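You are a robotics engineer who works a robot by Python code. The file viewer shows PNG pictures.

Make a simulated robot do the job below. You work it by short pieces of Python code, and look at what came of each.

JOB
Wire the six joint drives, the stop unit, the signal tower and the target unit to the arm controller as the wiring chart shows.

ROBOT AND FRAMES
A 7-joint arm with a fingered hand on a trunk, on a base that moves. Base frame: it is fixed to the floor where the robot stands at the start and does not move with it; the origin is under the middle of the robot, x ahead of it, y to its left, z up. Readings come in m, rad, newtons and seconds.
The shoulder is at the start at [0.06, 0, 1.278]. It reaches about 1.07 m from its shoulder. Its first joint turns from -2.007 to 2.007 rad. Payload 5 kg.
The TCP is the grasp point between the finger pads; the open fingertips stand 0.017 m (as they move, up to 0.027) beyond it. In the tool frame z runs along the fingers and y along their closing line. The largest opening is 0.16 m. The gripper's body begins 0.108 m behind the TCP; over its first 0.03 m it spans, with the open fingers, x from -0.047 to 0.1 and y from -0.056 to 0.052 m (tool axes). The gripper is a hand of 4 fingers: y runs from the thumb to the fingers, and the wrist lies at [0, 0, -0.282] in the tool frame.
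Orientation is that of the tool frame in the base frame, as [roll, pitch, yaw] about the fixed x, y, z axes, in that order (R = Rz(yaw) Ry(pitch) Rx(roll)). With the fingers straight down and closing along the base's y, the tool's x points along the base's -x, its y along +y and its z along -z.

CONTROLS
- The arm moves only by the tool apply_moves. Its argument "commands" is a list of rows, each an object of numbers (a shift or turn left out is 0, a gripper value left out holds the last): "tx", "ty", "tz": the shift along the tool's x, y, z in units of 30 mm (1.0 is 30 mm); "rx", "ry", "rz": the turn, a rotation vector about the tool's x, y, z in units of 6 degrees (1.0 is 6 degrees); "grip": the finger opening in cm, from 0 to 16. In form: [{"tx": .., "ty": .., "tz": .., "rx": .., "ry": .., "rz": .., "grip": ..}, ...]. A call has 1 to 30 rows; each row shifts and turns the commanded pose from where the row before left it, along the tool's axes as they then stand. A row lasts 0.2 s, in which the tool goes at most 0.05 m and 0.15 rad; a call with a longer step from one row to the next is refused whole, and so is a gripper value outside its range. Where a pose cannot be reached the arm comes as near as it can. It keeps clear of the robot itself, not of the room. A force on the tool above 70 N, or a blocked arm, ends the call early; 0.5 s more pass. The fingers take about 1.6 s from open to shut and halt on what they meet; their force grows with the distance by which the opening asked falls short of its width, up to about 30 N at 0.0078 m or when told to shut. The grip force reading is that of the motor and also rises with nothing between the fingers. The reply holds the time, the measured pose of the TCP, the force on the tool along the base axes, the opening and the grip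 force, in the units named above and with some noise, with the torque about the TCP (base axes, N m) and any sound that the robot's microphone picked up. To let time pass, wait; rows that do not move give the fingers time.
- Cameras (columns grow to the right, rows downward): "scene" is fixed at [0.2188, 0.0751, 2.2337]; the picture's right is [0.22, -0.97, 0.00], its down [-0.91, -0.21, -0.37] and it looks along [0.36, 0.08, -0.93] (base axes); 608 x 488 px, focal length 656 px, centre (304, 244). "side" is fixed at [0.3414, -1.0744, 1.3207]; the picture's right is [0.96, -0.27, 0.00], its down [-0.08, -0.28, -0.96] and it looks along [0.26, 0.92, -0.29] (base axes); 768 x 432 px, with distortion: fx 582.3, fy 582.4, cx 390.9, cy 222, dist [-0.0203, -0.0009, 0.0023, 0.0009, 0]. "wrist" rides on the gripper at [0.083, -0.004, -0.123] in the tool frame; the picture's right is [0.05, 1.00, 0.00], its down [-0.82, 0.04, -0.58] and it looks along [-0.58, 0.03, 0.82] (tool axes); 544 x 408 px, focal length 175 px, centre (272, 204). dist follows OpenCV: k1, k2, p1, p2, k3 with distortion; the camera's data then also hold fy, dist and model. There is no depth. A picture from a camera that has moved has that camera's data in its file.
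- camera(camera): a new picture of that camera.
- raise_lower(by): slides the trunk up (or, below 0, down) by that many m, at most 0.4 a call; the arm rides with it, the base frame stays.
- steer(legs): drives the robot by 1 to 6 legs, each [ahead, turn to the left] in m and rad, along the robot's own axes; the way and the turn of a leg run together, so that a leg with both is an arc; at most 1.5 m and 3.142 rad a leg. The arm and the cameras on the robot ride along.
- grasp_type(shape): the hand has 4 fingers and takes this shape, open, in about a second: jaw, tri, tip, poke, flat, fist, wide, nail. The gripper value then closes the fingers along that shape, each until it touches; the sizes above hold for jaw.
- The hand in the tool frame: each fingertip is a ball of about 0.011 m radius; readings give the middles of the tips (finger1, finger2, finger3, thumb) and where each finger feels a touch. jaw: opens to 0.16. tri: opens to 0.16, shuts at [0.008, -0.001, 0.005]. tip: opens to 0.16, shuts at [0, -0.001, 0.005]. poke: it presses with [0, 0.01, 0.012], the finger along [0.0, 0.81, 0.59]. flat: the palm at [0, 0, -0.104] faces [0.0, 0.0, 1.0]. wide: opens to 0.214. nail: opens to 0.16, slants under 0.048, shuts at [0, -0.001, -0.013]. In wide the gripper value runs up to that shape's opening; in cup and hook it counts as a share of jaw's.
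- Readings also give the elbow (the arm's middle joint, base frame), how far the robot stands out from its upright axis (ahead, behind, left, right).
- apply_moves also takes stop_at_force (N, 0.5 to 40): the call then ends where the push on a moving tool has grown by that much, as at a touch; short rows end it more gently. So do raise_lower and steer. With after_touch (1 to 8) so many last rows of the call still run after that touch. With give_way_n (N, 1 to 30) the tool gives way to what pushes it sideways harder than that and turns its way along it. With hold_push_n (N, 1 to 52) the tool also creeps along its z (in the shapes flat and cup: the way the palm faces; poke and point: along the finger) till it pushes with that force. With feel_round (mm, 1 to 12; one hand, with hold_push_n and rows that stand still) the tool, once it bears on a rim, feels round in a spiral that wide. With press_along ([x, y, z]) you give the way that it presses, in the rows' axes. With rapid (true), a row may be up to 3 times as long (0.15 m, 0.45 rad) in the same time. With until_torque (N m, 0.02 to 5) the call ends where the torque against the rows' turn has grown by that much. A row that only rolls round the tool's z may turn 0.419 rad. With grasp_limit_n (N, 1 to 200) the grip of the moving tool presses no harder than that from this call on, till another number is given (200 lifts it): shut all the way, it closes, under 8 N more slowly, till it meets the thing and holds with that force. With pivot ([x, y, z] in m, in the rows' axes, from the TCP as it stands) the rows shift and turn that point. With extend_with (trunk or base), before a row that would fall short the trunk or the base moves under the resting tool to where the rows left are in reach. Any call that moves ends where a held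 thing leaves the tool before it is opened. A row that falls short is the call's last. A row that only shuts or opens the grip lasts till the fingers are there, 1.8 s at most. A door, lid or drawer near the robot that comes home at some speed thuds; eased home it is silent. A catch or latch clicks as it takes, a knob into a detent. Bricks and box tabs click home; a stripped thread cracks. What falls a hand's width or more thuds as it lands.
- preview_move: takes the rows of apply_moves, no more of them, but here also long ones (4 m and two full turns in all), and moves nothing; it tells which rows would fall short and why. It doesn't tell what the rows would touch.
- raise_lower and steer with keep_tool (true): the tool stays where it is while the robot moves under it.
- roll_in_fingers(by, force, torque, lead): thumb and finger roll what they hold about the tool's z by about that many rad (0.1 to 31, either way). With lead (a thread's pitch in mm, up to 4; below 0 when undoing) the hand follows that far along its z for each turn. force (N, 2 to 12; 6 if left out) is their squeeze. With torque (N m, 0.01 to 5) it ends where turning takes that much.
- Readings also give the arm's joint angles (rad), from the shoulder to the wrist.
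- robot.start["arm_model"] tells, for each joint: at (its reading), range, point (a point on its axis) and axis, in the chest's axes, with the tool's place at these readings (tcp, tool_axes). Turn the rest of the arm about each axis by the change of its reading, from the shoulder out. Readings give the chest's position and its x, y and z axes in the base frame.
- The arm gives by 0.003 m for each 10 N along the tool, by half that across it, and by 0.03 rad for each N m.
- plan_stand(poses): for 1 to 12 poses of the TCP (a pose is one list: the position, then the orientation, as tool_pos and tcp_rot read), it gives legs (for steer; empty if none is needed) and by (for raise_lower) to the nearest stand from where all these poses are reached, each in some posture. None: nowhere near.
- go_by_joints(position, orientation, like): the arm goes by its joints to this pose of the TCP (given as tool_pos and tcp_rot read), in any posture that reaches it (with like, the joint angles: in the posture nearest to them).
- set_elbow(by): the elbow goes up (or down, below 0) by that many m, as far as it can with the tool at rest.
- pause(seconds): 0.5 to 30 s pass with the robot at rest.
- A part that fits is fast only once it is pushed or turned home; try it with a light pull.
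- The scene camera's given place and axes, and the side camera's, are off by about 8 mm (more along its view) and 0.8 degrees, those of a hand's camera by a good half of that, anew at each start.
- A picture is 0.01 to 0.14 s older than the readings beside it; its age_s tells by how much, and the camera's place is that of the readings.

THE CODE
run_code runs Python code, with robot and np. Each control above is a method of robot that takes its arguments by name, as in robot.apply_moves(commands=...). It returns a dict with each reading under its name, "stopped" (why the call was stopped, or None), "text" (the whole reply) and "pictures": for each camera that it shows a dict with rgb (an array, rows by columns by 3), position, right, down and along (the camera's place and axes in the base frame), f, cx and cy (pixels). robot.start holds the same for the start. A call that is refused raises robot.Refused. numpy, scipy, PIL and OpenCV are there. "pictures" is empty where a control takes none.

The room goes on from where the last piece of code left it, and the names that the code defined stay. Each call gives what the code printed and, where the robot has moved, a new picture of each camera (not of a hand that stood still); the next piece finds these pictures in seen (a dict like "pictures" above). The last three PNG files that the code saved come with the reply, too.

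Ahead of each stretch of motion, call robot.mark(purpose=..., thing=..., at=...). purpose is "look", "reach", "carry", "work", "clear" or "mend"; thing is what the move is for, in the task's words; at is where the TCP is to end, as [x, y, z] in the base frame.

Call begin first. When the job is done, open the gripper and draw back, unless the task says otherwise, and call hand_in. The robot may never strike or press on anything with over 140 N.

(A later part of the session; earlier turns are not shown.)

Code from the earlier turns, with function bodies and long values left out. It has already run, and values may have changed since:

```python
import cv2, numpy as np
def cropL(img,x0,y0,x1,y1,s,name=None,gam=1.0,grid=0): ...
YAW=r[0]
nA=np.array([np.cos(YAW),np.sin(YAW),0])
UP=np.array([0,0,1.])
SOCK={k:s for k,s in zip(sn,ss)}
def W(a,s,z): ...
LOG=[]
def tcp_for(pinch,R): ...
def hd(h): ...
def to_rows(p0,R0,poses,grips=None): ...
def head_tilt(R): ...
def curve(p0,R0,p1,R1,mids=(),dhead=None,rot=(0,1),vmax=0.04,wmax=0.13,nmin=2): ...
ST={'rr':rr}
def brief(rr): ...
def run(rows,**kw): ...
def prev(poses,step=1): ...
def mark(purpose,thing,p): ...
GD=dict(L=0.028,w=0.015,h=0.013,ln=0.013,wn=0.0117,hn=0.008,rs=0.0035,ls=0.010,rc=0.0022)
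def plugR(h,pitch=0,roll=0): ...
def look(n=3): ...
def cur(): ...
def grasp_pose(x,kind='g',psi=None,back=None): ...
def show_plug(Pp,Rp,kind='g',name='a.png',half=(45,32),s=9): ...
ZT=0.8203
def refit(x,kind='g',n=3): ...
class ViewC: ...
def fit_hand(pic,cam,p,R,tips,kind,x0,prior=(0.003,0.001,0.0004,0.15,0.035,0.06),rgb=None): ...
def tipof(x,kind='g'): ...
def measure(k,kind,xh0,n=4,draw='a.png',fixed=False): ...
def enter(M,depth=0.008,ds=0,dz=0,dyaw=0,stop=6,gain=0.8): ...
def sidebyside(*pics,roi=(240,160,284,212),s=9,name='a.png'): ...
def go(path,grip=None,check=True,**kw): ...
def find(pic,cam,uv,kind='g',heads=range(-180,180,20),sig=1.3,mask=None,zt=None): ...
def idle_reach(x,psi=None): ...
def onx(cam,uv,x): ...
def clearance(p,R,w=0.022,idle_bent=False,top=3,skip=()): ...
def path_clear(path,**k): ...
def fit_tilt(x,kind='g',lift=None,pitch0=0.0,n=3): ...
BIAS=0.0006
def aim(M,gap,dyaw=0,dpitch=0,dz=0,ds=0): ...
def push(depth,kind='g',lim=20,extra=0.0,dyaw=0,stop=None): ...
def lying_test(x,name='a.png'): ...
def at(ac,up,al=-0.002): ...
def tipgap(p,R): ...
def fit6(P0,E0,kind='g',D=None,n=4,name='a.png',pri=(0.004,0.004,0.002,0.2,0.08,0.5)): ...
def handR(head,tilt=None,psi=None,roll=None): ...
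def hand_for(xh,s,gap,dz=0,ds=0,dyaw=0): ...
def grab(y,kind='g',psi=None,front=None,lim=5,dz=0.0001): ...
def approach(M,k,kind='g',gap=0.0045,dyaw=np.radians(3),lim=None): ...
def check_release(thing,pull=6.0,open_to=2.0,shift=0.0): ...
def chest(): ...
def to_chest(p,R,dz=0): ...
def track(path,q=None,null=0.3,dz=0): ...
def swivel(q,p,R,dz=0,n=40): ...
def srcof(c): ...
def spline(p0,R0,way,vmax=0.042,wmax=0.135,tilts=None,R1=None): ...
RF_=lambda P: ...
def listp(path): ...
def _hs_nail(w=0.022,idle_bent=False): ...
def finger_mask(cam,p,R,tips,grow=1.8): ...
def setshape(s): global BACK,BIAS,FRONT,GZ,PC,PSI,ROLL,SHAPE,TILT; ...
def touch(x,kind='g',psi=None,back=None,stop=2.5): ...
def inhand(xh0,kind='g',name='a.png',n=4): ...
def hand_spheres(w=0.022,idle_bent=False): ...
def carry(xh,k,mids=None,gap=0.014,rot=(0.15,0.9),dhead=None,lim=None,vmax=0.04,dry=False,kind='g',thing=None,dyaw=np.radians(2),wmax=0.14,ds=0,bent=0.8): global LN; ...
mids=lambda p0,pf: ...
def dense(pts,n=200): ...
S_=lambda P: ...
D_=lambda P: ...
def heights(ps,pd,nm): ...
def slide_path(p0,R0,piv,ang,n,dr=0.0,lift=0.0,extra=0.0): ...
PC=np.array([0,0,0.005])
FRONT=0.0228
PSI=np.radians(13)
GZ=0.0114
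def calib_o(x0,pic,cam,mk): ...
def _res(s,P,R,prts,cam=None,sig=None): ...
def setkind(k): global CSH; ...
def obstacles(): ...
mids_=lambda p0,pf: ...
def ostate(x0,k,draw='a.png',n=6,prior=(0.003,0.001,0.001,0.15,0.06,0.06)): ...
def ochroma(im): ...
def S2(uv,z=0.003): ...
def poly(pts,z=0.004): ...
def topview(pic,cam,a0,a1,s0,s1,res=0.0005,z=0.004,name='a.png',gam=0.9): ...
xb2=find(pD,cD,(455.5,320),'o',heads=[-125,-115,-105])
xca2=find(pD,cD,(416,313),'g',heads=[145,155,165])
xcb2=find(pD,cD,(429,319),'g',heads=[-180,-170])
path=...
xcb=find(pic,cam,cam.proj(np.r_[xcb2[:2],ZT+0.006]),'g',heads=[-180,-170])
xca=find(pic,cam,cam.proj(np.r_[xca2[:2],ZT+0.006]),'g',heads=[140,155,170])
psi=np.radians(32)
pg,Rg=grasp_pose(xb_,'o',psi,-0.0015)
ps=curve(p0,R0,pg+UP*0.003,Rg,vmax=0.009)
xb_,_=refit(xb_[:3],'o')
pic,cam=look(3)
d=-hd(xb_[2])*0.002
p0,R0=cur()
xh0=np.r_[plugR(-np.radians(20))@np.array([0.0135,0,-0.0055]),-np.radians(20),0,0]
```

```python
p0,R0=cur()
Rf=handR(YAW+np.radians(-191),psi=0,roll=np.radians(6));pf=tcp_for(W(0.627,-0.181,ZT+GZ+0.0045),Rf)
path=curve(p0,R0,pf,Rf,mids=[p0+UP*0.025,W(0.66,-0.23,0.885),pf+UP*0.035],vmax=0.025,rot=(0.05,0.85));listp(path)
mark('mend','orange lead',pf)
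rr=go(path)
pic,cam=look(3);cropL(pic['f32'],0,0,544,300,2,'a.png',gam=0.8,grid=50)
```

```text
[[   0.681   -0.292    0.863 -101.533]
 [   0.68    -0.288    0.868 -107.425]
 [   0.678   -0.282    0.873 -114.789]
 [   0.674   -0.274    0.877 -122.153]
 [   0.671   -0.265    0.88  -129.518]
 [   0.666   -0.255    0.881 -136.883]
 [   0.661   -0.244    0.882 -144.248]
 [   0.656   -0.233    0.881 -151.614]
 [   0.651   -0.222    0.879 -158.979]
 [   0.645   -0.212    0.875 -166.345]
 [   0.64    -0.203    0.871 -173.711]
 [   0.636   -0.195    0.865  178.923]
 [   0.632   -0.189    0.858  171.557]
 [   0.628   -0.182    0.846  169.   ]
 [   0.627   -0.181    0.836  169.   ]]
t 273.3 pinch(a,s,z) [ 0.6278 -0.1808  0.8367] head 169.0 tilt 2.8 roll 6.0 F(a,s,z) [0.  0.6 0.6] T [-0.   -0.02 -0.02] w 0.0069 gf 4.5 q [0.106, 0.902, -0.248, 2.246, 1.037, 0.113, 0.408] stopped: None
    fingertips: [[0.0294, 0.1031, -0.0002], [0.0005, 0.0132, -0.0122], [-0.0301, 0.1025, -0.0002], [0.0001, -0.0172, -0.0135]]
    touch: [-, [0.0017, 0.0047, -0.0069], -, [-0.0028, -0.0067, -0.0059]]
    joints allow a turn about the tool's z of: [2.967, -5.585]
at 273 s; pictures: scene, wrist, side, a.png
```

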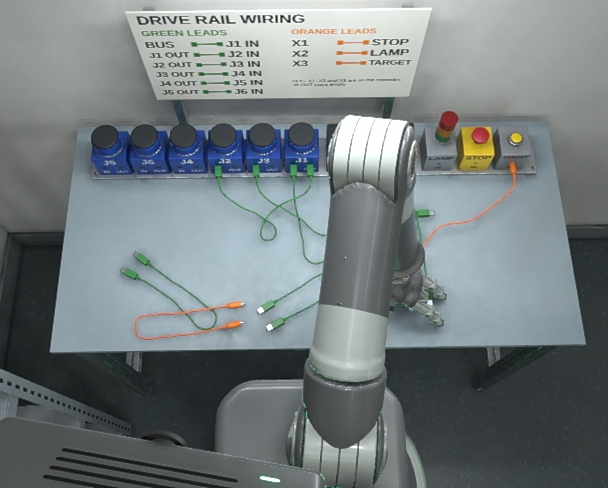

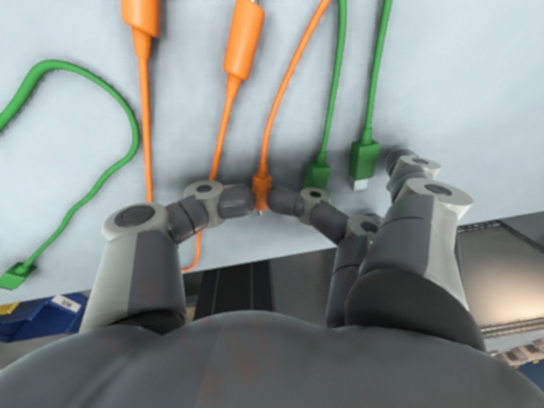

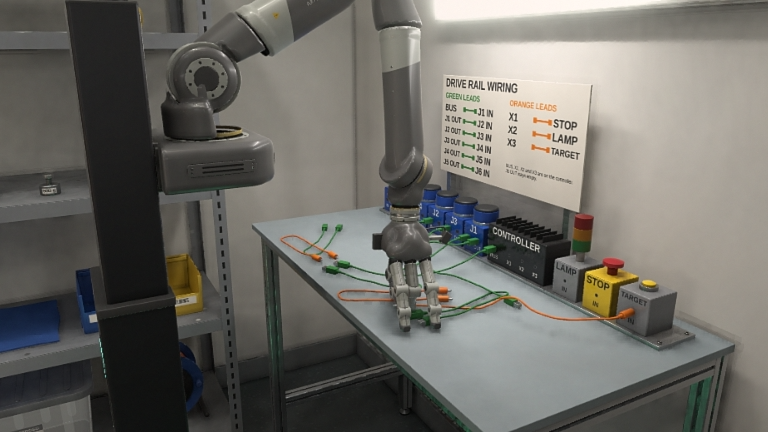

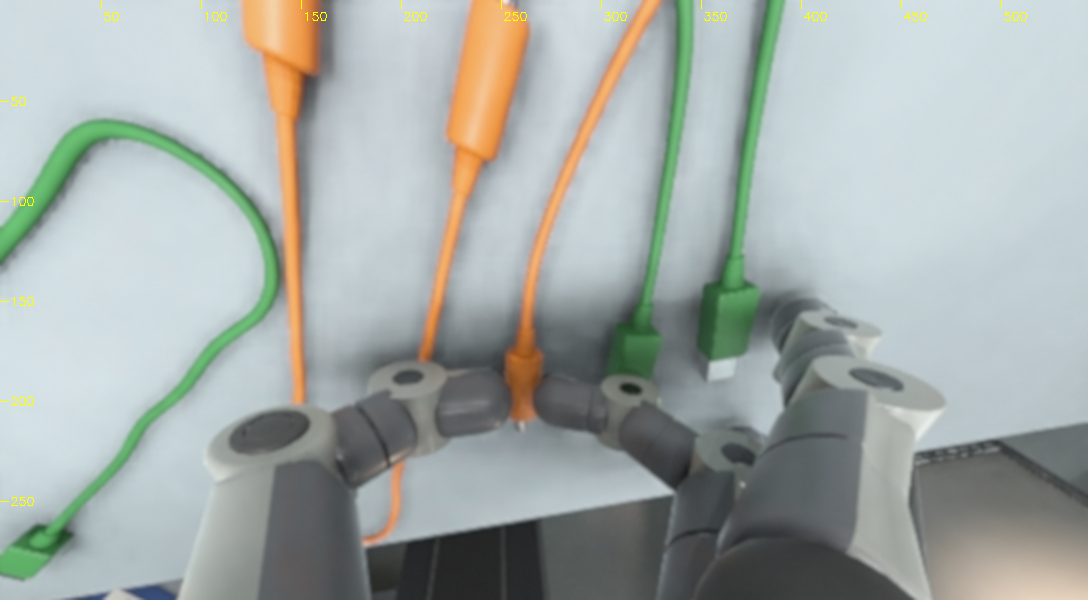

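```python
p0,R0=cur()
xb_=np.r_[(p0+R0@PC)[:2],YAW+np.radians(165)]
mark('clear','orange lead',p0+UP*0.04)
run([dict(grip=1.9)],grasp_limit_n=200)
p0,R0=cur()
setshape('tip');setkind('g');pg,Rg=grasp_pose(xcb,'g',back=-0.0195)
SHAPE='nail';PC=np.array([0,-0.0005,-0.013])
mark('reach','green lead to J3 OUT',pg)
path=curve(p0,R0,pg+UP*0.04,Rg,mids=[p0+UP*0.05],vmax=0.025,rot=(0.25,1))
rr=go(path)
rr=robot.grasp_type(shape='tip');ST['rr']=rr;setshape('tip');brief(rr)
pic,cam=look(4);cropL(pic['f32'],0,0,544,300,2,'a.png',gam=0.8,grid=50)
xcb,_=refit(xcb[:3],'g');xca,_=refit(xca[:3],'g');xb_=find(pic,cam,cam.proj(np.r_[xb_[:2],ZT+0.007]),'o',heads=[150,165,180])
print([(r_['clock'],round(r_['gripper_width']*1000,1),r_['grip_force'],kw.get('grasp_limit_n')) for rows,kw,r_ in LOG if r_['shape']=='tip' and r_['gripper_width']<0.016 and r_['clock']<180])
```

```text
t 274.8 pinch(a,s,z) [ 0.628  -0.1807  0.8364] head 169.0 tilt 2.7 roll 5.9 F(a,s,z) [ 0.5 -0.5  0.7] T [-0.02  0.01  0.01] w 0.0209 gf 0.0 q [0.106, 0.902, -0.246, 2.244, 1.037, 0.113, 0.408] stopped: None
    mean force: [-0.3, -0.16, 0.43]
    fingertips: [[0.0299, 0.1209, -0.011], [0.0007, 0.0204, -0.012], [-0.0303, 0.1239, -0.0136], [0.0008, -0.0221, -0.0139]]
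    joints allow a turn about the tool's z of: [2.967, -5.585]
t 276.7 pinch(a,s,z) [ 0.6253 -0.2604  0.8919] head -162.2 tilt 11.9 roll -0.4 F(a,s,z) [-1.  -0.4  0.6] T [ 0.02 -0.04 -0.01] w 0.0206 gf 0.0 q [0.054, 0.878, -0.52, 2.101, 0.459, 0.546, 0.119] stopped: None
    fingertips: [[0.0299, 0.1249, -0.015], [0.0007, 0.0204, -0.012], [-0.0303, 0.1239, -0.0136], [0.0008, -0.0221, -0.0139]]
    joints allow a turn about the tool's z of: [3.665, -4.363]
t 277.6 pinch(a,s,z) [ 0.6222 -0.2617  0.8744] head -162.3 tilt 11.9 roll -0.4 F(a,s,z) [-0.2 -0.7  0.6] T [ 0.   -0.03 -0.02] w 0.1592 gf 0.1 q [0.052, 0.878, -0.52, 2.103, 0.461, 0.546, 0.122] stopped: None
    fingertips: [[0.0299, 0.1249, -0.015], [0.0001, 0.0864, 0.0078], [-0.0303, 0.1239, -0.0136], [0.0007, -0.0893, 0.0051]]
plug [ 0.6422 -0.2639] head -179.0 err 1.15 front rel pinch [ -4.9   2.9 -47.7]
plug [ 0.6319 -0.2303] head 171.7 err 1.36 front rel pinch [ -6.  -34.2 -47.9]
found [ 0.6257 -0.1948] head 161.7 err 0.93
[(10.4, 11.5, 5.5, 8), (11.7, 11.2, 3.9, None), (12.7, 11.3, 9.1, 20), (13.7, 11.3, 9.1, 200), (17.7, 11.1, 8.8, None), (20.1, 11.2, 8.8, None), (22.5, 11.2, 19.8, None), (24.2, 10.7, 18.3, None), (28.4, 12.1, 20.0, 20), (31.3, 12.5, 20.2, None), (33.6, 12.5, 20.5, None), (34.7, 12.3, 20.5, None), (35.4, 12.3, 20.0, None), (44.1, 8.8, 7.5, 7.5), (47.5, 10.9, 7.1, 7.5), (48.8, 11.1, 7.5, None), (50.5, 10.9, 7.1, None), (51.6, 10.3, 19.6, 20), (54.1, 10.4, 20.2, None), (56.1, 11.0, 19.9, None), (57.0, 10.6, 19.7, None), (67.2, 12.2, 3.8, 7.5), (71.3, 11.7, 5.3, 12), (74.4, 9.6, 8.6, 20), (75.6, 9.5, 9.4, None), (77.8, 6.2, 20.2, None), (82.6, 11.7, 6.1, 6), (90.2, 11.9, 4.2, 6), (93.4, 11.4, 3.8, 9), (94.7, 10.7, 3.8, 10), (97.5, 11.5, 10.0, None), (99.6, 11.8, 19.8, 20), (100.9, 11.5, 20.1, None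), (101.8, 15.5, 0.1, 200), (109.1, 13.3, 3.4, 6), (110.5, 13.4, 3.1, 6), (123.3, 11.4, 3.5, 6), (127.8, 10.8, 3.6, 9), (128.9, 0.2, 1.1, 9), (133.7, 12.2, 4.8, 5), (139.8, 8.8, 5.2, 5), (142.9, 8.5, 5.4, None), (144.0, 8.4, 5.0, None), (146.6, 8.3, 4.9, None), (147.6, 8.2, 8.5, 9), (150.3, 8.2, 20.0, 20), (151.2, 8.1, 8.2, 8), (153.4, 7.8, 24.4, 24), (154.3, 7.6, 23.9, None), (164.6, 12.5, 5.1, 5), (168.1, 11.8, 2.2, None)]
at 278 s; pictures: scene, wrist, side, a.png
```

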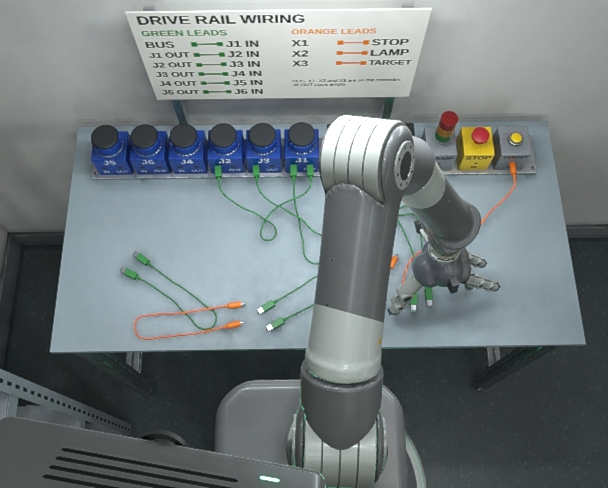

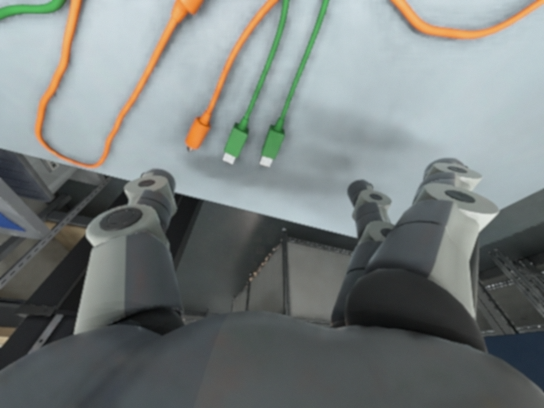

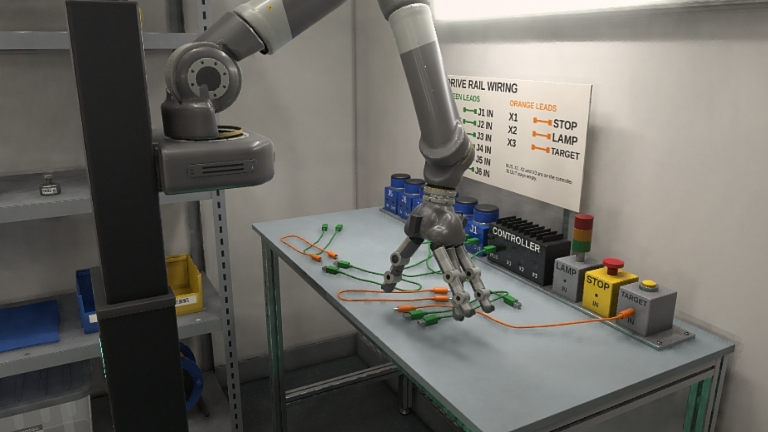

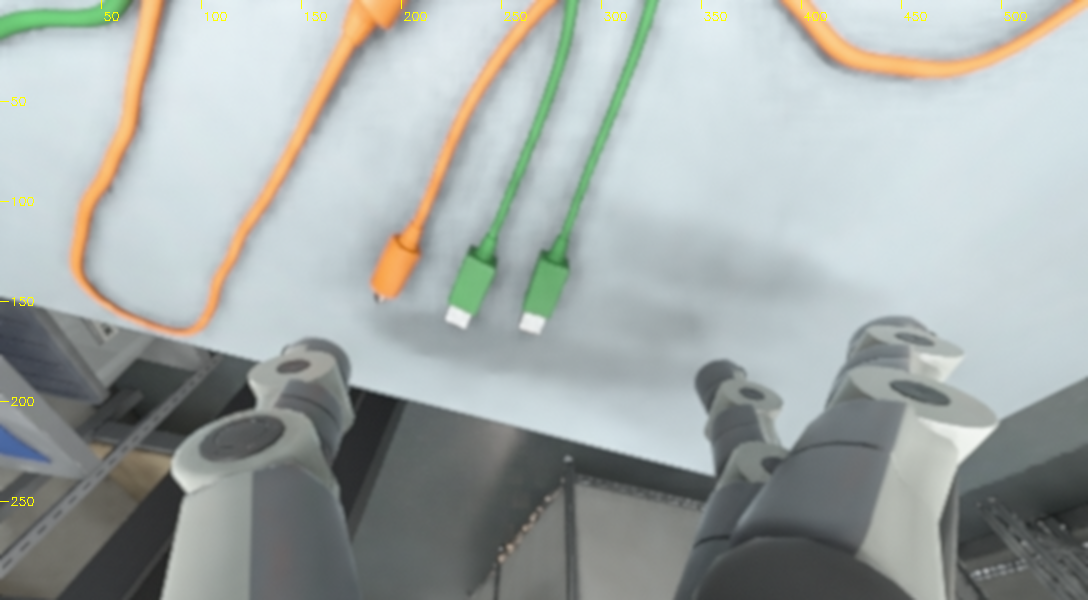

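```python
p0,R0=cur()
Rg=handR(YAW+np.radians(-130),psi=0)
thumb_off=np.array([0,-0.0354,0.004])
def at_thumb(a,s,lift,R,off=thumb_off):
    p=W(a,s,0)-R@off;p[2]=tcp_for([0,0,ZT+GZ+lift],R)[2];return p
pa=at_thumb(0.6115,-0.2455,0.001,Rg)
mark('reach','green lead to J3 OUT',pa)
ps=curve(p0,R0,pa+UP*0.016,Rg,vmax=0.005,wmax=0.1)
rr=run(to_rows(p0,R0,ps,[4.5]*len(ps)))
pic,cam=look(4);xcb,_=refit(xcb[:3],'g');xca,_=refit(xca[:3],'g')
tp=ST['rr']['fingertips'];print('thumb',RF_(ST['p']+ST['R']@np.array(tp[3])),'finger',RF_(ST['p']+ST['R']@np.array(tp[1])))
cropL(pic['f32'],150,110,350,240,5,'a.png',gam=0.8,grid=50)
```

```text
t 279.7 pinch(a,s,z) [ 0.6398 -0.266   0.8531] head -129.4 tilt 12.0 roll -0.9 F(a,s,z) [-0.1  0.4 -0.5] T [-0.02  0.   -0.02] w 0.0524 gf 11.1 q [0.11, 0.887, -0.394, 2.114, 0.314, 0.326, -0.161] stopped: None
    fingertips: [[0.0299, 0.1249, -0.015], [0.0, 0.0343, 0.0062], [-0.0303, 0.1239, -0.0136], [0.0001, -0.0421, 0.0055]]
    joints allow a turn about the tool's z of: [4.189, -4.014]
plug [ 0.6419 -0.2619] head -178.3 err 0.90 front rel pinch [  3.5 -10.4 -26.6]
plug [ 0.6315 -0.2281] head 172.1 err 1.27 front rel pinch [-17.7 -41.2 -27.2]
thumb [ 0.6065 -0.2396  0.8533] finger [ 0.6652 -0.2885  0.8513]
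at 280 s; pictures: scene, wrist, side, a.png
```

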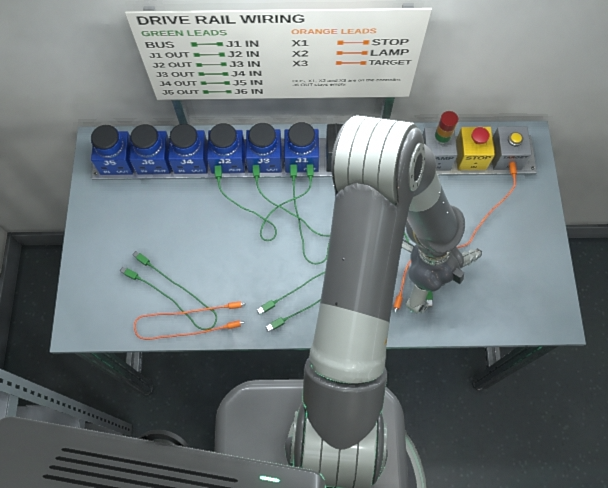

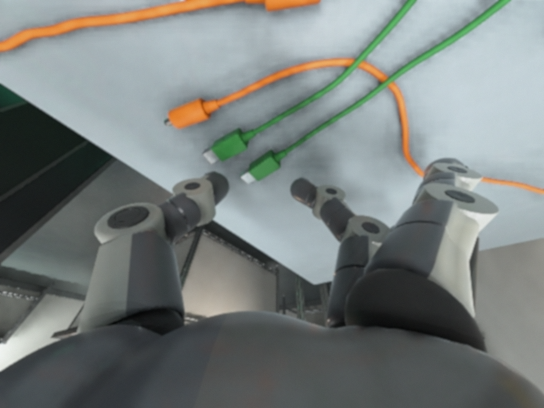

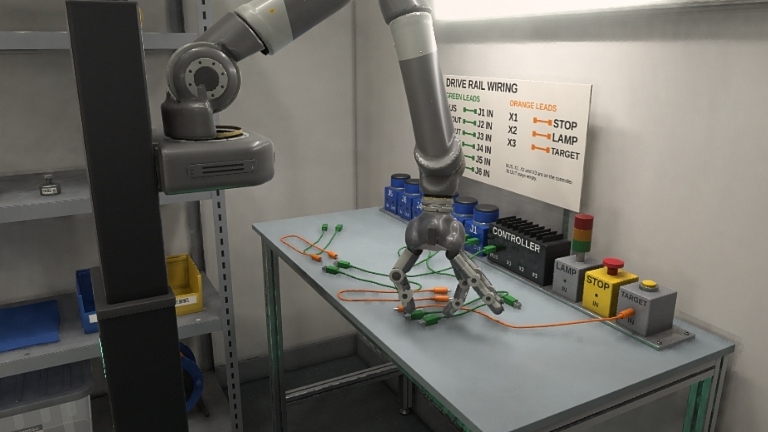

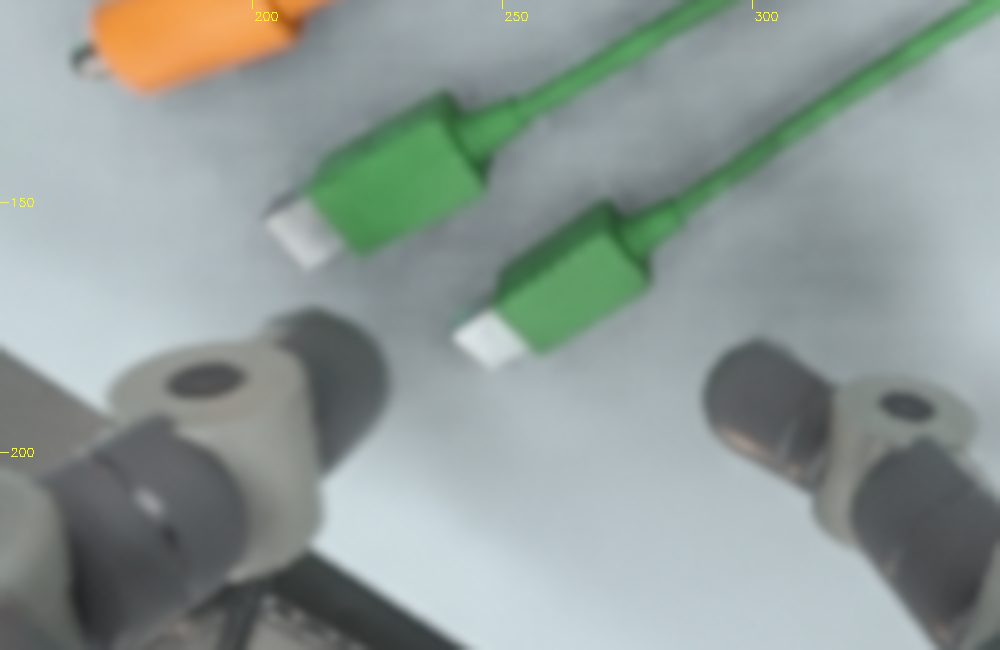

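```python
p0,R0=cur()
pa=at_thumb(0.6105,-0.2438,0.0008,R0);pb=at_thumb(0.620,-0.254,0.0008,R0);pc=at_thumb(0.6245,-0.2675,0.0008,R0)
ps=curve(p0,R0,pa,R0,vmax=0.006)[:-1]+[(pa,R0)]+curve(pa,R0,pc,R0,mids=[pb+nA*0.002],vmax=0.008)
rr=run(to_rows(p0,R0,ps))
pic,cam=look(4)
xcb=find(pic,cam,cam.proj(W(0.644,-0.268,ZT+0.006)),'g',heads=[-165,-150,-135],mask=finger_mask(cam,ST['p'],ST['R'],ST['rr']['fingertips']));xca,_=refit(xca[:3],'g')
tp=ST['rr']['fingertips'];print('thumb',RF_(ST['p']+ST['R']@np.array(tp[3])),'finger',RF_(ST['p']+ST['R']@np.array(tp[1])))
cropL(pic['f32'],150,110,350,240,5,'a.png',gam=0.8,grid=50)
```

```text
t 282.3 pinch(a,s,z) [ 0.6498 -0.2901  0.8356] head -129.7 tilt 12.0 roll -0.9 F(a,s,z) [ 0.3 -0.1 -0.4] T [ 0.01  0.03 -0.01] w 0.0439 gf 0.1 q [0.162, 0.946, -0.382, 2.03, 0.304, 0.344, -0.18] stopped: None
    fingertips: [[0.0297, 0.1244, -0.0151], [-0.0005, 0.0326, 0.0056], [-0.0302, 0.1219, -0.0119], [-0.0001, -0.0361, 0.0045]]
    joints allow a turn about the tool's z of: [4.189, -4.014]
found [ 0.6469 -0.2785] head -133.2 err 5.29
plug [ 0.6305 -0.2277] head 171.5 err 1.08 front rel pinch [-28.3 -66.3 -10.5]
thumb [ 0.6224 -0.2668  0.8371] finger [ 0.6748 -0.3113  0.8349]
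at 282 s; pictures: scene, wrist, side, a.png
```

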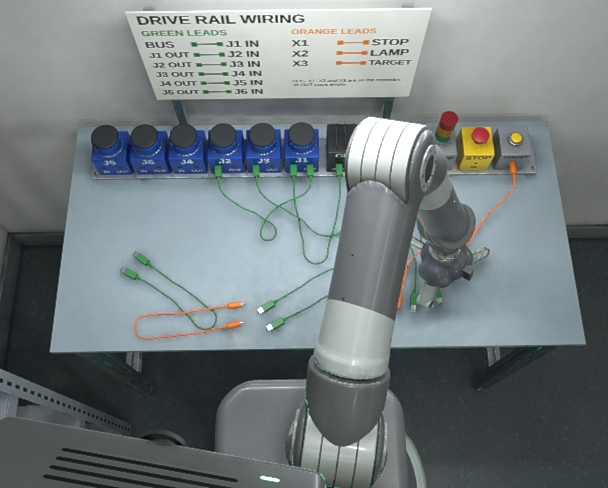

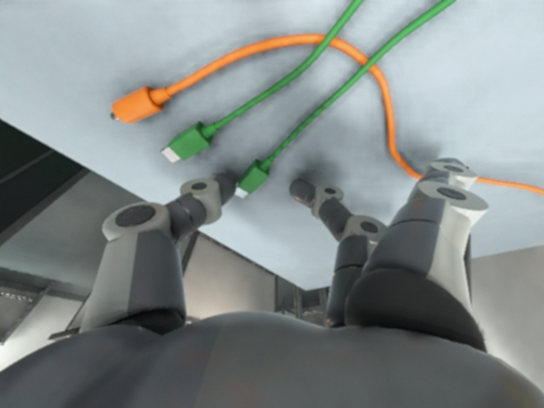

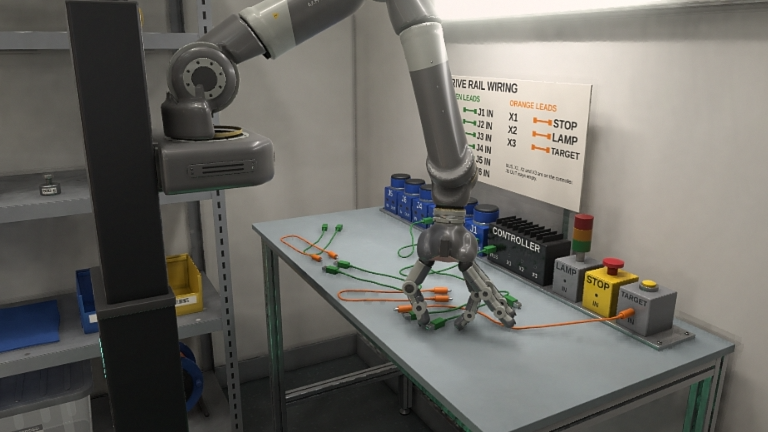

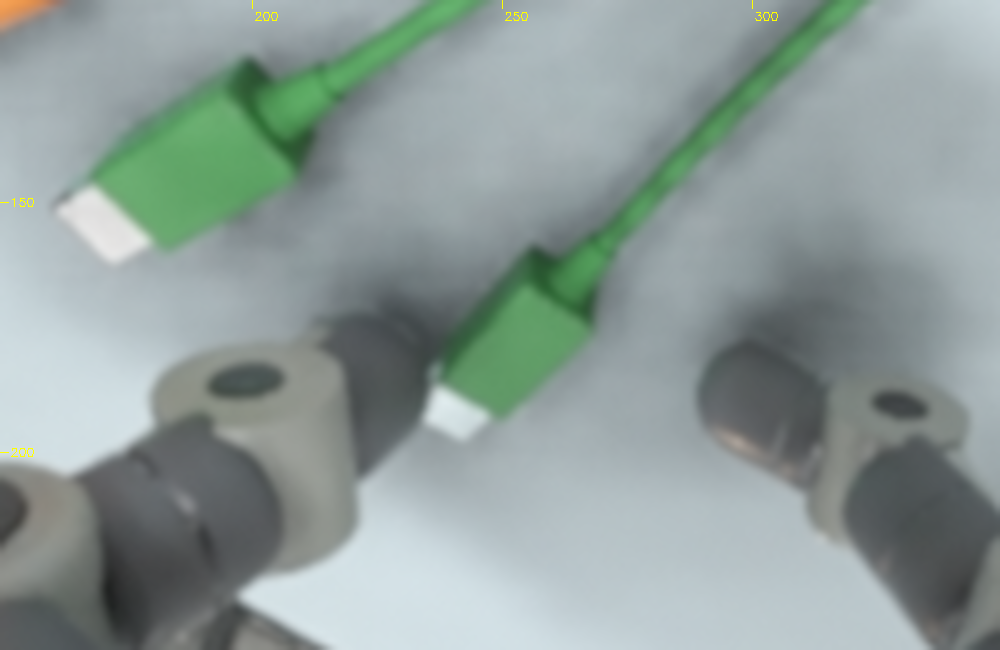

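```python
xcb=find(pic,cam,(252,177),'g',heads=[-170,-160,-150],mask=finger_mask(cam,ST['p'],ST['R'],ST['rr']['fingertips']))
y,xh=fit_tilt(xcb,'g')
p0,R0=cur();pg,Rg=grasp_pose(xcb,'g')
mark('reach','green lead to J3 OUT',pg)
ps=curve(p0,R0,pg+UP*0.0025,Rg,vmax=0.007,wmax=0.09)
gr=list(np.linspace(4.2,2.4,len(ps)))
rr=run(to_rows(p0,R0,ps,[None]+[2.4]*(len(ps)-1)))
xcb,Pp=refit(xcb[:3],'g');y,xh=fit_tilt(xcb,'g');show_plug(*ST['plug'])
xh0=np.r_[plugR(-PSI*0.8)@np.array([FRONT,-BIAS,-0.0088]),-PSI*0.8,0,0]
pf,Rf=hand_for(xh0,SOCK['J3O'],0.012,dyaw=np.radians(2),ds=-0.001)
p0,R0=cur();hf=np.degrees(head_tilt(Rf)[0]-YAW);of=RF_(pf+Rf@PC)
way=[(0.66,-0.281,0.865,-138),(0.73,-0.285,0.915,-100),(0.81,-0.25,0.945,-50),(0.865,-0.15,0.945,-12),(0.88,-0.01,0.925,8),(0.888,0.07,0.895,hf),(*of,hf)]
path=spline(p0,R0,way,vmax=0.055,wmax=0.2,R1=Rf);listp(path);print(len(path),path_clear(path,w=0.012,idle_bent=0.8));prev(path)
pe,Re=hand_for(xh0,SOCK['J3O'],-0.012,dyaw=np.radians(2));print(clearance(pe,Re,w=0.011,idle_bent=True,top=4))
```

```text
found [ 0.6465 -0.2802] head -166.5 err 1.02
plug [ 0.6469 -0.2801  0.8203] head -166.1 pitch 0.3 roll 2.2 | rel. hand yaw -36.4 along 14.3 across -10.2 up -9.2 err 0.64
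t 284.2 pinch(a,s,z) [ 0.6559 -0.2791  0.8387] head -152.7 tilt 11.9 roll -0.3 F(a,s,z) [-0.  -0.6 -0.2] T [ 0.04 -0.02  0.03] w 0.0237 gf 0.0 q [0.082, 0.986, -0.476, 1.981, 0.459, 0.513, 0.017] stopped: None
    fingertips: [[0.0299, 0.1243, -0.0147], [0.0003, 0.0229, 0.0069], [-0.0303, 0.1232, -0.0132], [0.0002, -0.0243, 0.0038]]
    joints allow a turn about the tool's z of: [3.84, -4.189]
plug [ 0.6483 -0.2845] head -165.3 err 1.11 front rel pinch [ 22.8  -1.7 -11.7]
plug [ 0.6493 -0.2842  0.8203] head -163.8 pitch -1.7 roll -0.3 | rel. hand yaw -11.1 along 21.5 across 3.1 up -11.7 err 0.64
[[   0.655   -0.28     0.847 -148.28 ]
 [   0.659   -0.281    0.863 -139.339]
 [   0.675   -0.283    0.88  -128.161]
 [   0.696   -0.285    0.895 -116.983]
 [   0.718   -0.285    0.909 -105.804]
 [   0.74    -0.284    0.92   -94.626]
 [   0.759   -0.281    0.929  -83.448]
 [   0.776   -0.274    0.936  -72.27 ]
 [   0.793   -0.265    0.941  -61.091]
 [   0.81    -0.25     0.945  -49.914]
 [   0.827   -0.23     0.947  -38.735]
 [   0.844   -0.204    0.948  -27.557]
 [   0.859   -0.169    0.946  -16.377]
 [   0.872   -0.118    0.942   -5.988]
 [   0.878   -0.065    0.935    2.286]
 [   0.88    -0.012    0.926    7.828]
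 [   0.882    0.039    0.911   11.369]
 [   0.891    0.075    0.89    12.8  ]
 [   0.904    0.082    0.875   12.8  ]]
19 (12.1, 'finger', 'relief J3I')
every row is in reach
fingertips at the last pose, as now bent (base frame): [[0.775, 0.388, 0.887], [0.85, 0.312, 0.872], [0.829, 0.413, 0.898], [0.87, 0.27, 0.875]]
[(1.0, 'idle_front', 'J2'), (1.1, 'thumbk1', 'J1'), (2.2, 'finger', 'plug J3I'), (3.1, 'thumb', 'J3')]
at 284 s; pictures: scene, wrist, side, a.png
```

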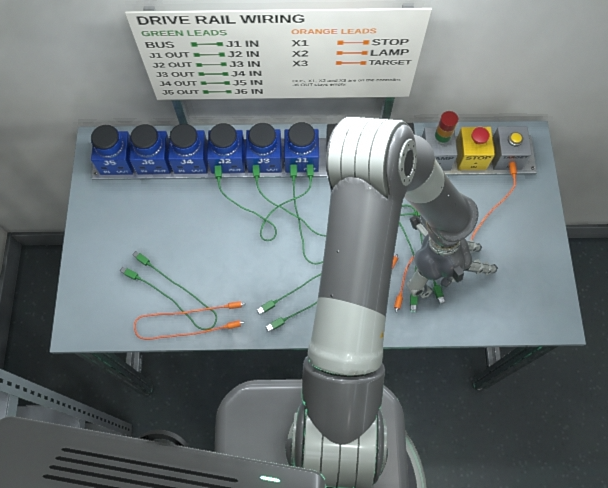

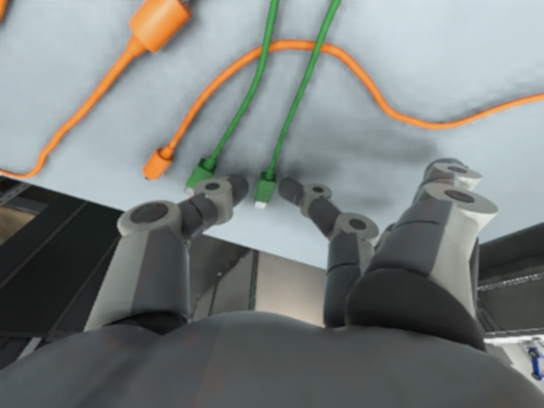

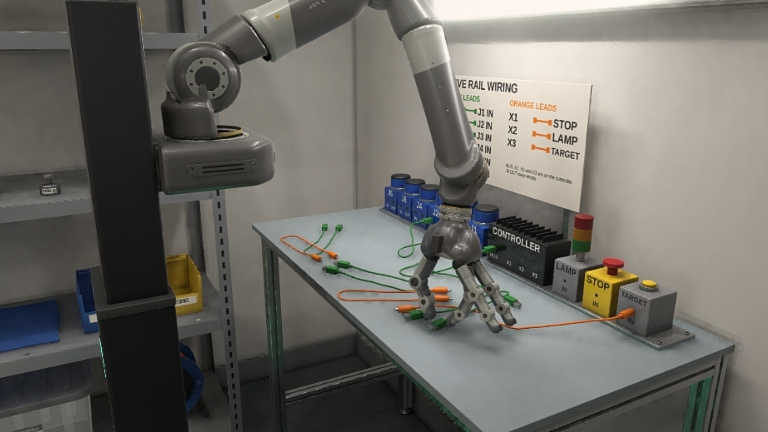

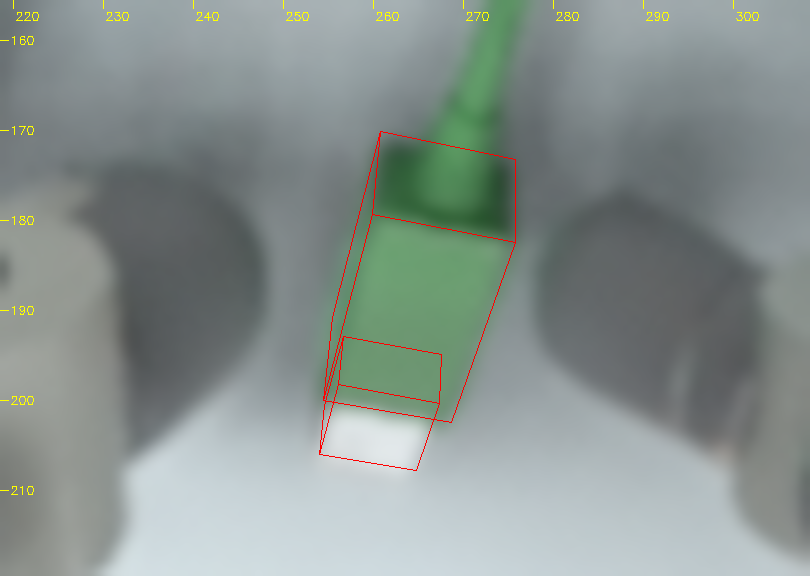

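```python
xh0=grab(y,'g',lim=5)
if xh0 is not None: xh=inhand(xh0,'g')
```

```text
t 285.8 pinch(a,s,z) [ 0.6567 -0.2817  0.8359] head -150.8 tilt 12.1 roll -0.5 F(a,s,z) [-0.3  0.2  0.7] T [-0.01 -0.03  0.  ] w 0.0239 gf 0.1 q [0.087, 0.997, -0.475, 1.969, 0.442, 0.511, -0.002] stopped: stopped in row 6: the force on the tool changed by as much as was asked; the commanded pose now lies on the row's line, as far along as the tool got
    fingertips: [[0.0299, 0.1243, -0.0147], [0.0003, 0.0229, 0.0069], [-0.0303, 0.1232, -0.0132], [0.0002, -0.0243, 0.0038]]
    touch: [-, [0.0064, 0.0211, 0.019], -, -]
    joints allow a turn about the tool's z of: [3.84, -4.189]
    stopped in row 6: the force on the tool changed by as much as was asked; the commanded pose now lies on the row's line, as far along as the tool got
plug [ 0.6493 -0.2833  0.8205] head -164.7 pitch -1.1 roll -0.6 | rel. hand yaw -13.9 along 21.2 across -0.5 up -8.9 err 0.58
t 287.5 pinch(a,s,z) [ 0.6566 -0.2816  0.8358] head -150.7 tilt 12.1 roll -0.6 F(a,s,z) [-0.2  0.7  0.6] T [ 0.05 -0.    0.02] w 0.0121 gf 5.4 q [0.087, 0.997, -0.475, 1.969, 0.44, 0.513, -0.002] stopped: None
    mean force: [-0.01, 0.3, 0.69]
    fingertips: [[0.0296, 0.1087, -0.003], [0.0006, 0.0147, 0.0063], [-0.0303, 0.1079, -0.0023], [0.0, -0.0191, 0.0039]]
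    touch: [-, [0.0021, 0.007, 0.0064], -, [0.0012, -0.0113, 0.008]]
    joints allow a turn about the tool's z of: [3.84, -4.189]
in hand fwd 20.9 left -5.0 up -8.7 mm, yaw -11.7 pitch -1.2 roll -0.0 tip [32.7 -7.4 -9. ] err 0.84
at 287 s; pictures: scene, wrist, side, a.png
```

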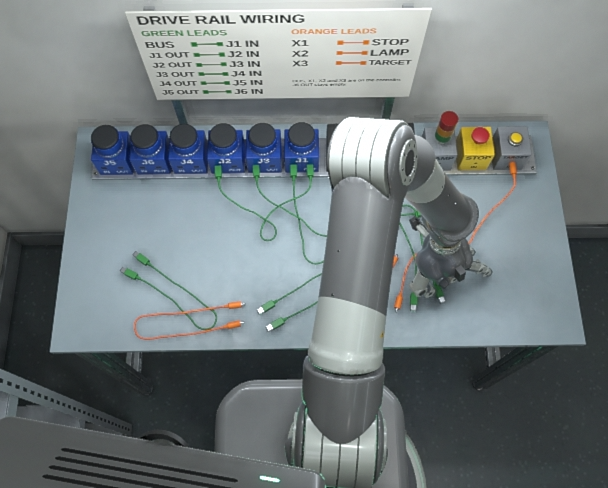

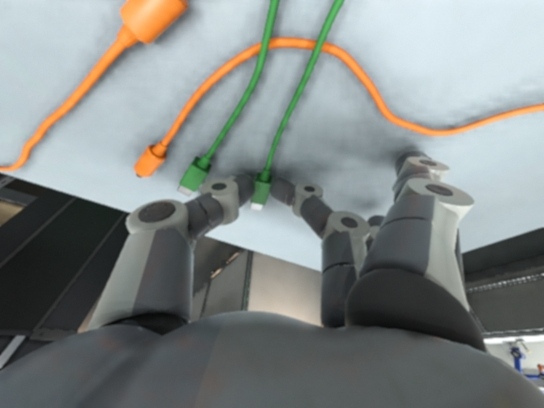

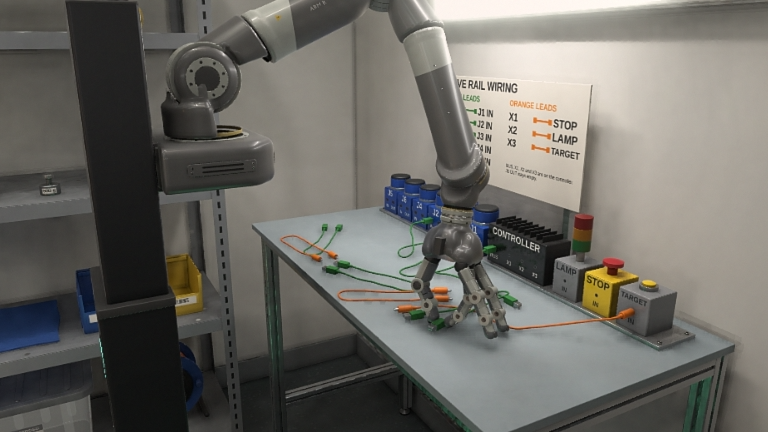

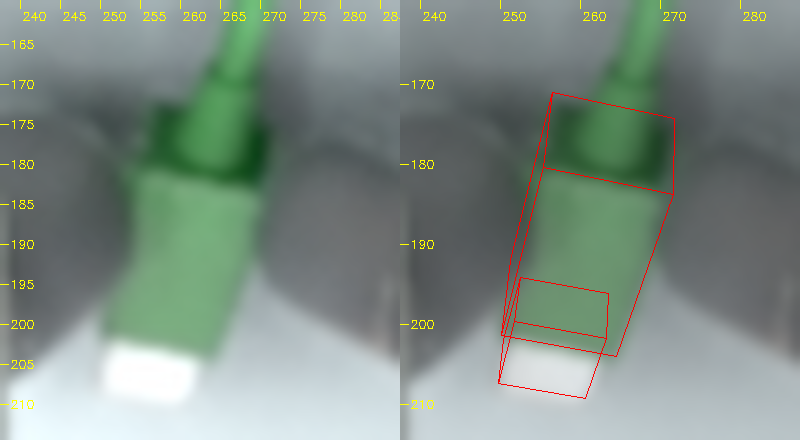

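```python
LN=GD['ln']
pf,Rf=hand_for(np.r_[xh[:5],0],SOCK['J3O'],0.011,dyaw=np.radians(2),ds=-0.001,dz=0.001)
p0,R0=cur();hf=np.degrees(head_tilt(Rf)[0]-YAW);of=RF_(pf+Rf@PC)
way=[(0.66,-0.283,0.865,-140),(0.73,-0.285,0.915,-100),(0.81,-0.25,0.945,-50),(0.865,-0.15,0.945,-12),(0.88,-0.01,0.925,8),(0.888,0.07,0.895,hf),(*of,hf)]
path=spline(p0,R0,way,vmax=0.055,wmax=0.19,R1=Rf);print(len(path),path_clear(path,w=0.012,idle_bent=0.8))
mark('carry','green lead to J3 OUT',pf)
rr=run(to_rows(p0,R0,path),rapid=True)
if rr['gripper_width']>0.006: M=measure('J3O','g',xh)
```

```text
19 (13.4, 'finger', 'relief J3I')
t 291.8 pinch(a,s,z) [0.901  0.0817 0.8755] head 13.4 tilt 13.2 roll -0.3 F(a,s,z) [-0.3 -0.8 -0.5] T [0.03 0.03 0.  ] w 0.012 gf 4.7 q [-0.063, 0.916, 0.14, 1.749, -0.431, 0.309, -1.415] stopped: None
    fingertips: [[0.0301, 0.1002, 0.0023], [0.0006, 0.0147, 0.0063], [-0.0294, 0.1015, 0.0021], [0.0, -0.0191, 0.0039]]
    touch: [-, [0.0009, 0.0071, 0.0057], -, [-0.0012, -0.0087, 0.0054]]
    joints allow a turn about the tool's z of: [5.934, -2.094]
hand fwd 21.1 left -4.3 up -9.3 mm, yaw -9.1 pitch -2.9 roll -1.5 tip [33.  -6.2 -9.9] 0.85
sock d [-0.14 -0.84] +- [0.03 0.04] 1.2 | socket - tip (a,s,z) mm [12.69  0.58 -1.92] plug yaw 4.4 pitch -1.6 roll -1.6 idle gap 32.4 thumb gap 29.7
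at 292 s; pictures: scene, wrist, side, a.png
```

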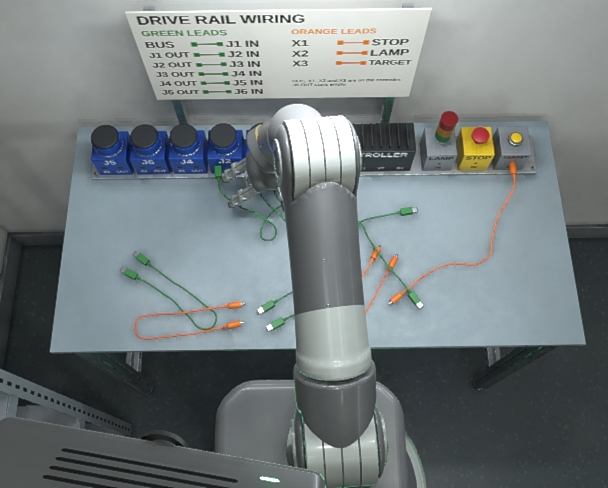

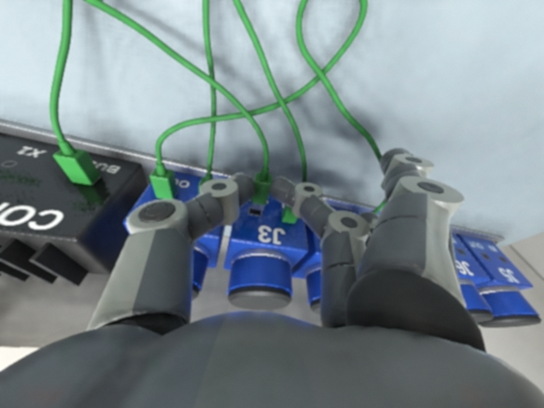

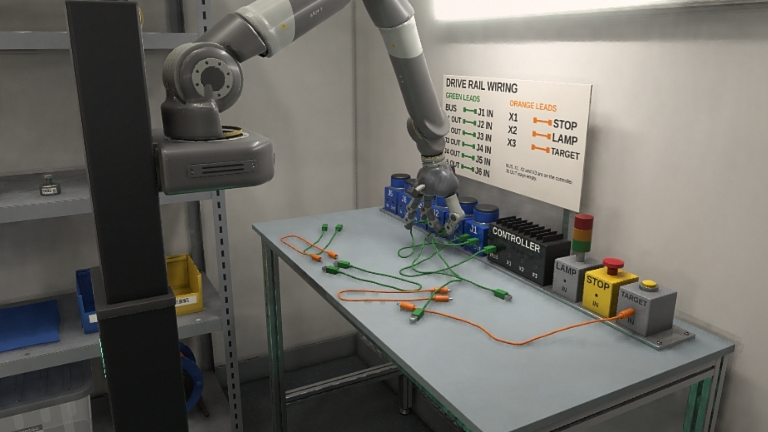

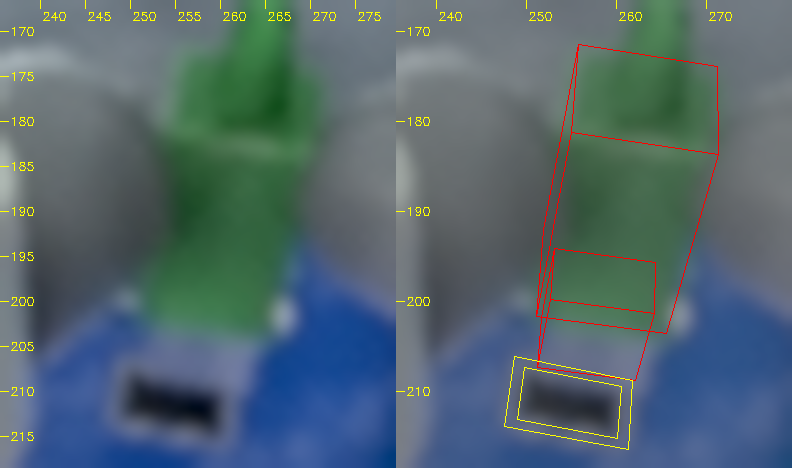

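```python
M2=approach(M,'J3O','g',dyaw=np.radians(2.5))
if np.abs(M2['off'][1:]).max()<0.002 and ST['rr']['gripper_width']>0.006:
    rr=enter(M2,depth=0.0065,gain=0.4,stop=5)
    xh2=inhand(M2['x'],'g',name='b.png')
```

```text
clearance when home [(1.7, 'finger', 'plug J3I'), (1.9, 'idle_front', 'J2'), (5.4, 'thumbk1', 'J1')]
t 292.7 pinch(a,s,z) [0.9116 0.0832 0.8726] head 11.9 tilt 15.0 roll 0.7 F(a,s,z) [-0.8 -1.2  0.6] T [-0.   -0.01  0.01] w 0.0119 gf 4.9 q [-0.063, 0.929, 0.134, 1.744, -0.414, 0.26, -1.381] stopped: None
    fingertips: [[0.0301, 0.1002, 0.0023], [0.0006, 0.0147, 0.0063], [-0.0294, 0.1015, 0.0021], [0.0, -0.0191, 0.0039]]
    touch: [-, [0.0016, 0.0067, 0.0062], -, [0.0001, -0.0084, 0.0059]]
    joints allow a turn about the tool's z of: [5.934, -2.094]
hand fwd 20.4 left -3.1 up -9.3 mm, yaw -5.9 pitch -4.8 roll -0.6 tip [ 32.3  -4.3 -10.3] 0.88
sock d [0.18 0.95] +- [0.06 0.07] 1.05 | socket - tip (a,s,z) mm [ 2.56 -0.94  2.44] plug yaw 4.3 pitch -0.8 roll -0.1 idle gap 19.2 thumb gap 19.9
at 293 s; pictures: scene, wrist, side, a.png
```

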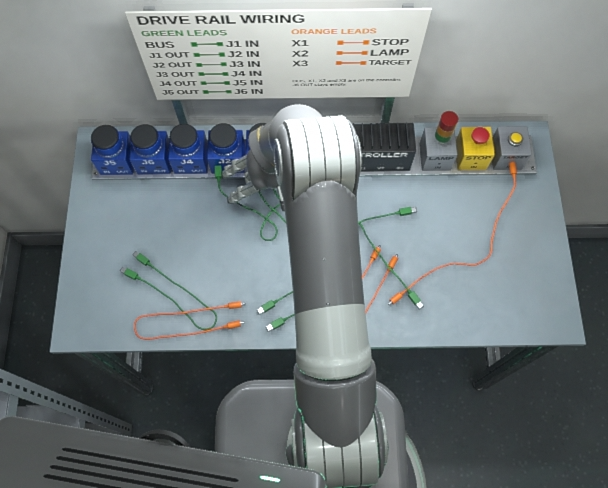

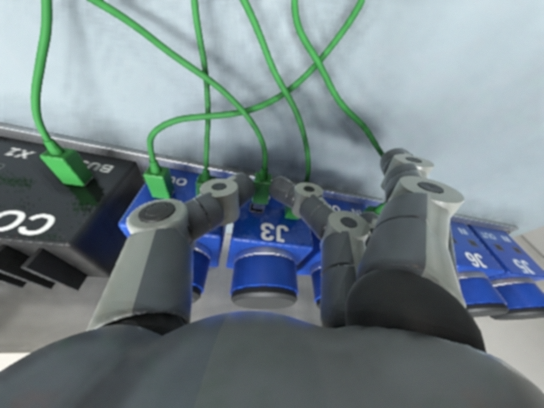

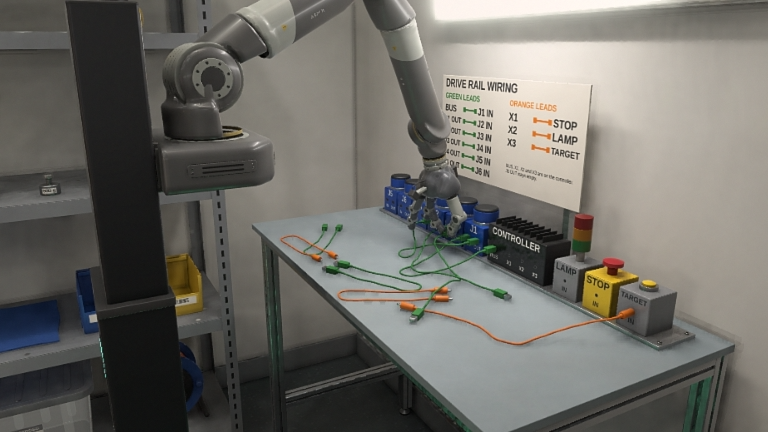

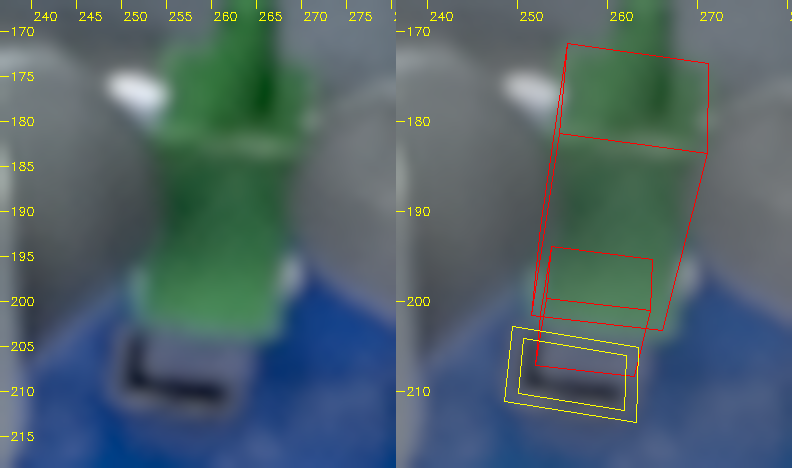

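```python
rr=enter(M2,depth=0.0065,gain=0.0,ds=-0.0016,dz=0.0016,dyaw=np.radians(-2.5),stop=5)
xh2=inhand(M2['x'],'g',name='b.png')
```

```text
t 298.2 pinch(a,s,z) [0.9169 0.0837 0.875 ] head 9.2 tilt 15.0 roll 0.6 F(a,s,z) [-1.1 -1.   0.2] T [-0.    0.04 -0.02] w 0.012 gf 4.5 q [-0.082, 0.93, 0.115, 1.728, -0.398, 0.272, -1.347] stopped: stopped in row 9: the force on the tool changed by as much as was asked; the commanded pose now lies on the row's line, as far along as the tool got
    fingertips: [[0.0301, 0.1002, 0.0023], [0.0006, 0.0147, 0.0063], [-0.0294, 0.1015, 0.0021], [0.0, -0.0191, 0.0039]]
    touch: [-, [-0.0002, 0.0062, 0.0073], -, [0.0006, -0.009, 0.0071]]
    joints allow a turn about the tool's z of: [5.76, -2.269]
    stopped in row 9: the force on the tool changed by as much as was asked; the commanded pose now lies on the row's line, as far along as the tool got
depth about 2.4 mm
in hand fwd 16.9 left -0.9 up -10.3 mm, yaw 0.5 pitch -6.9 roll -0.1 tip [ 28.8  -0.8 -11.8] err 0.94
at 298 s; pictures: scene, wrist, side, b.png
```

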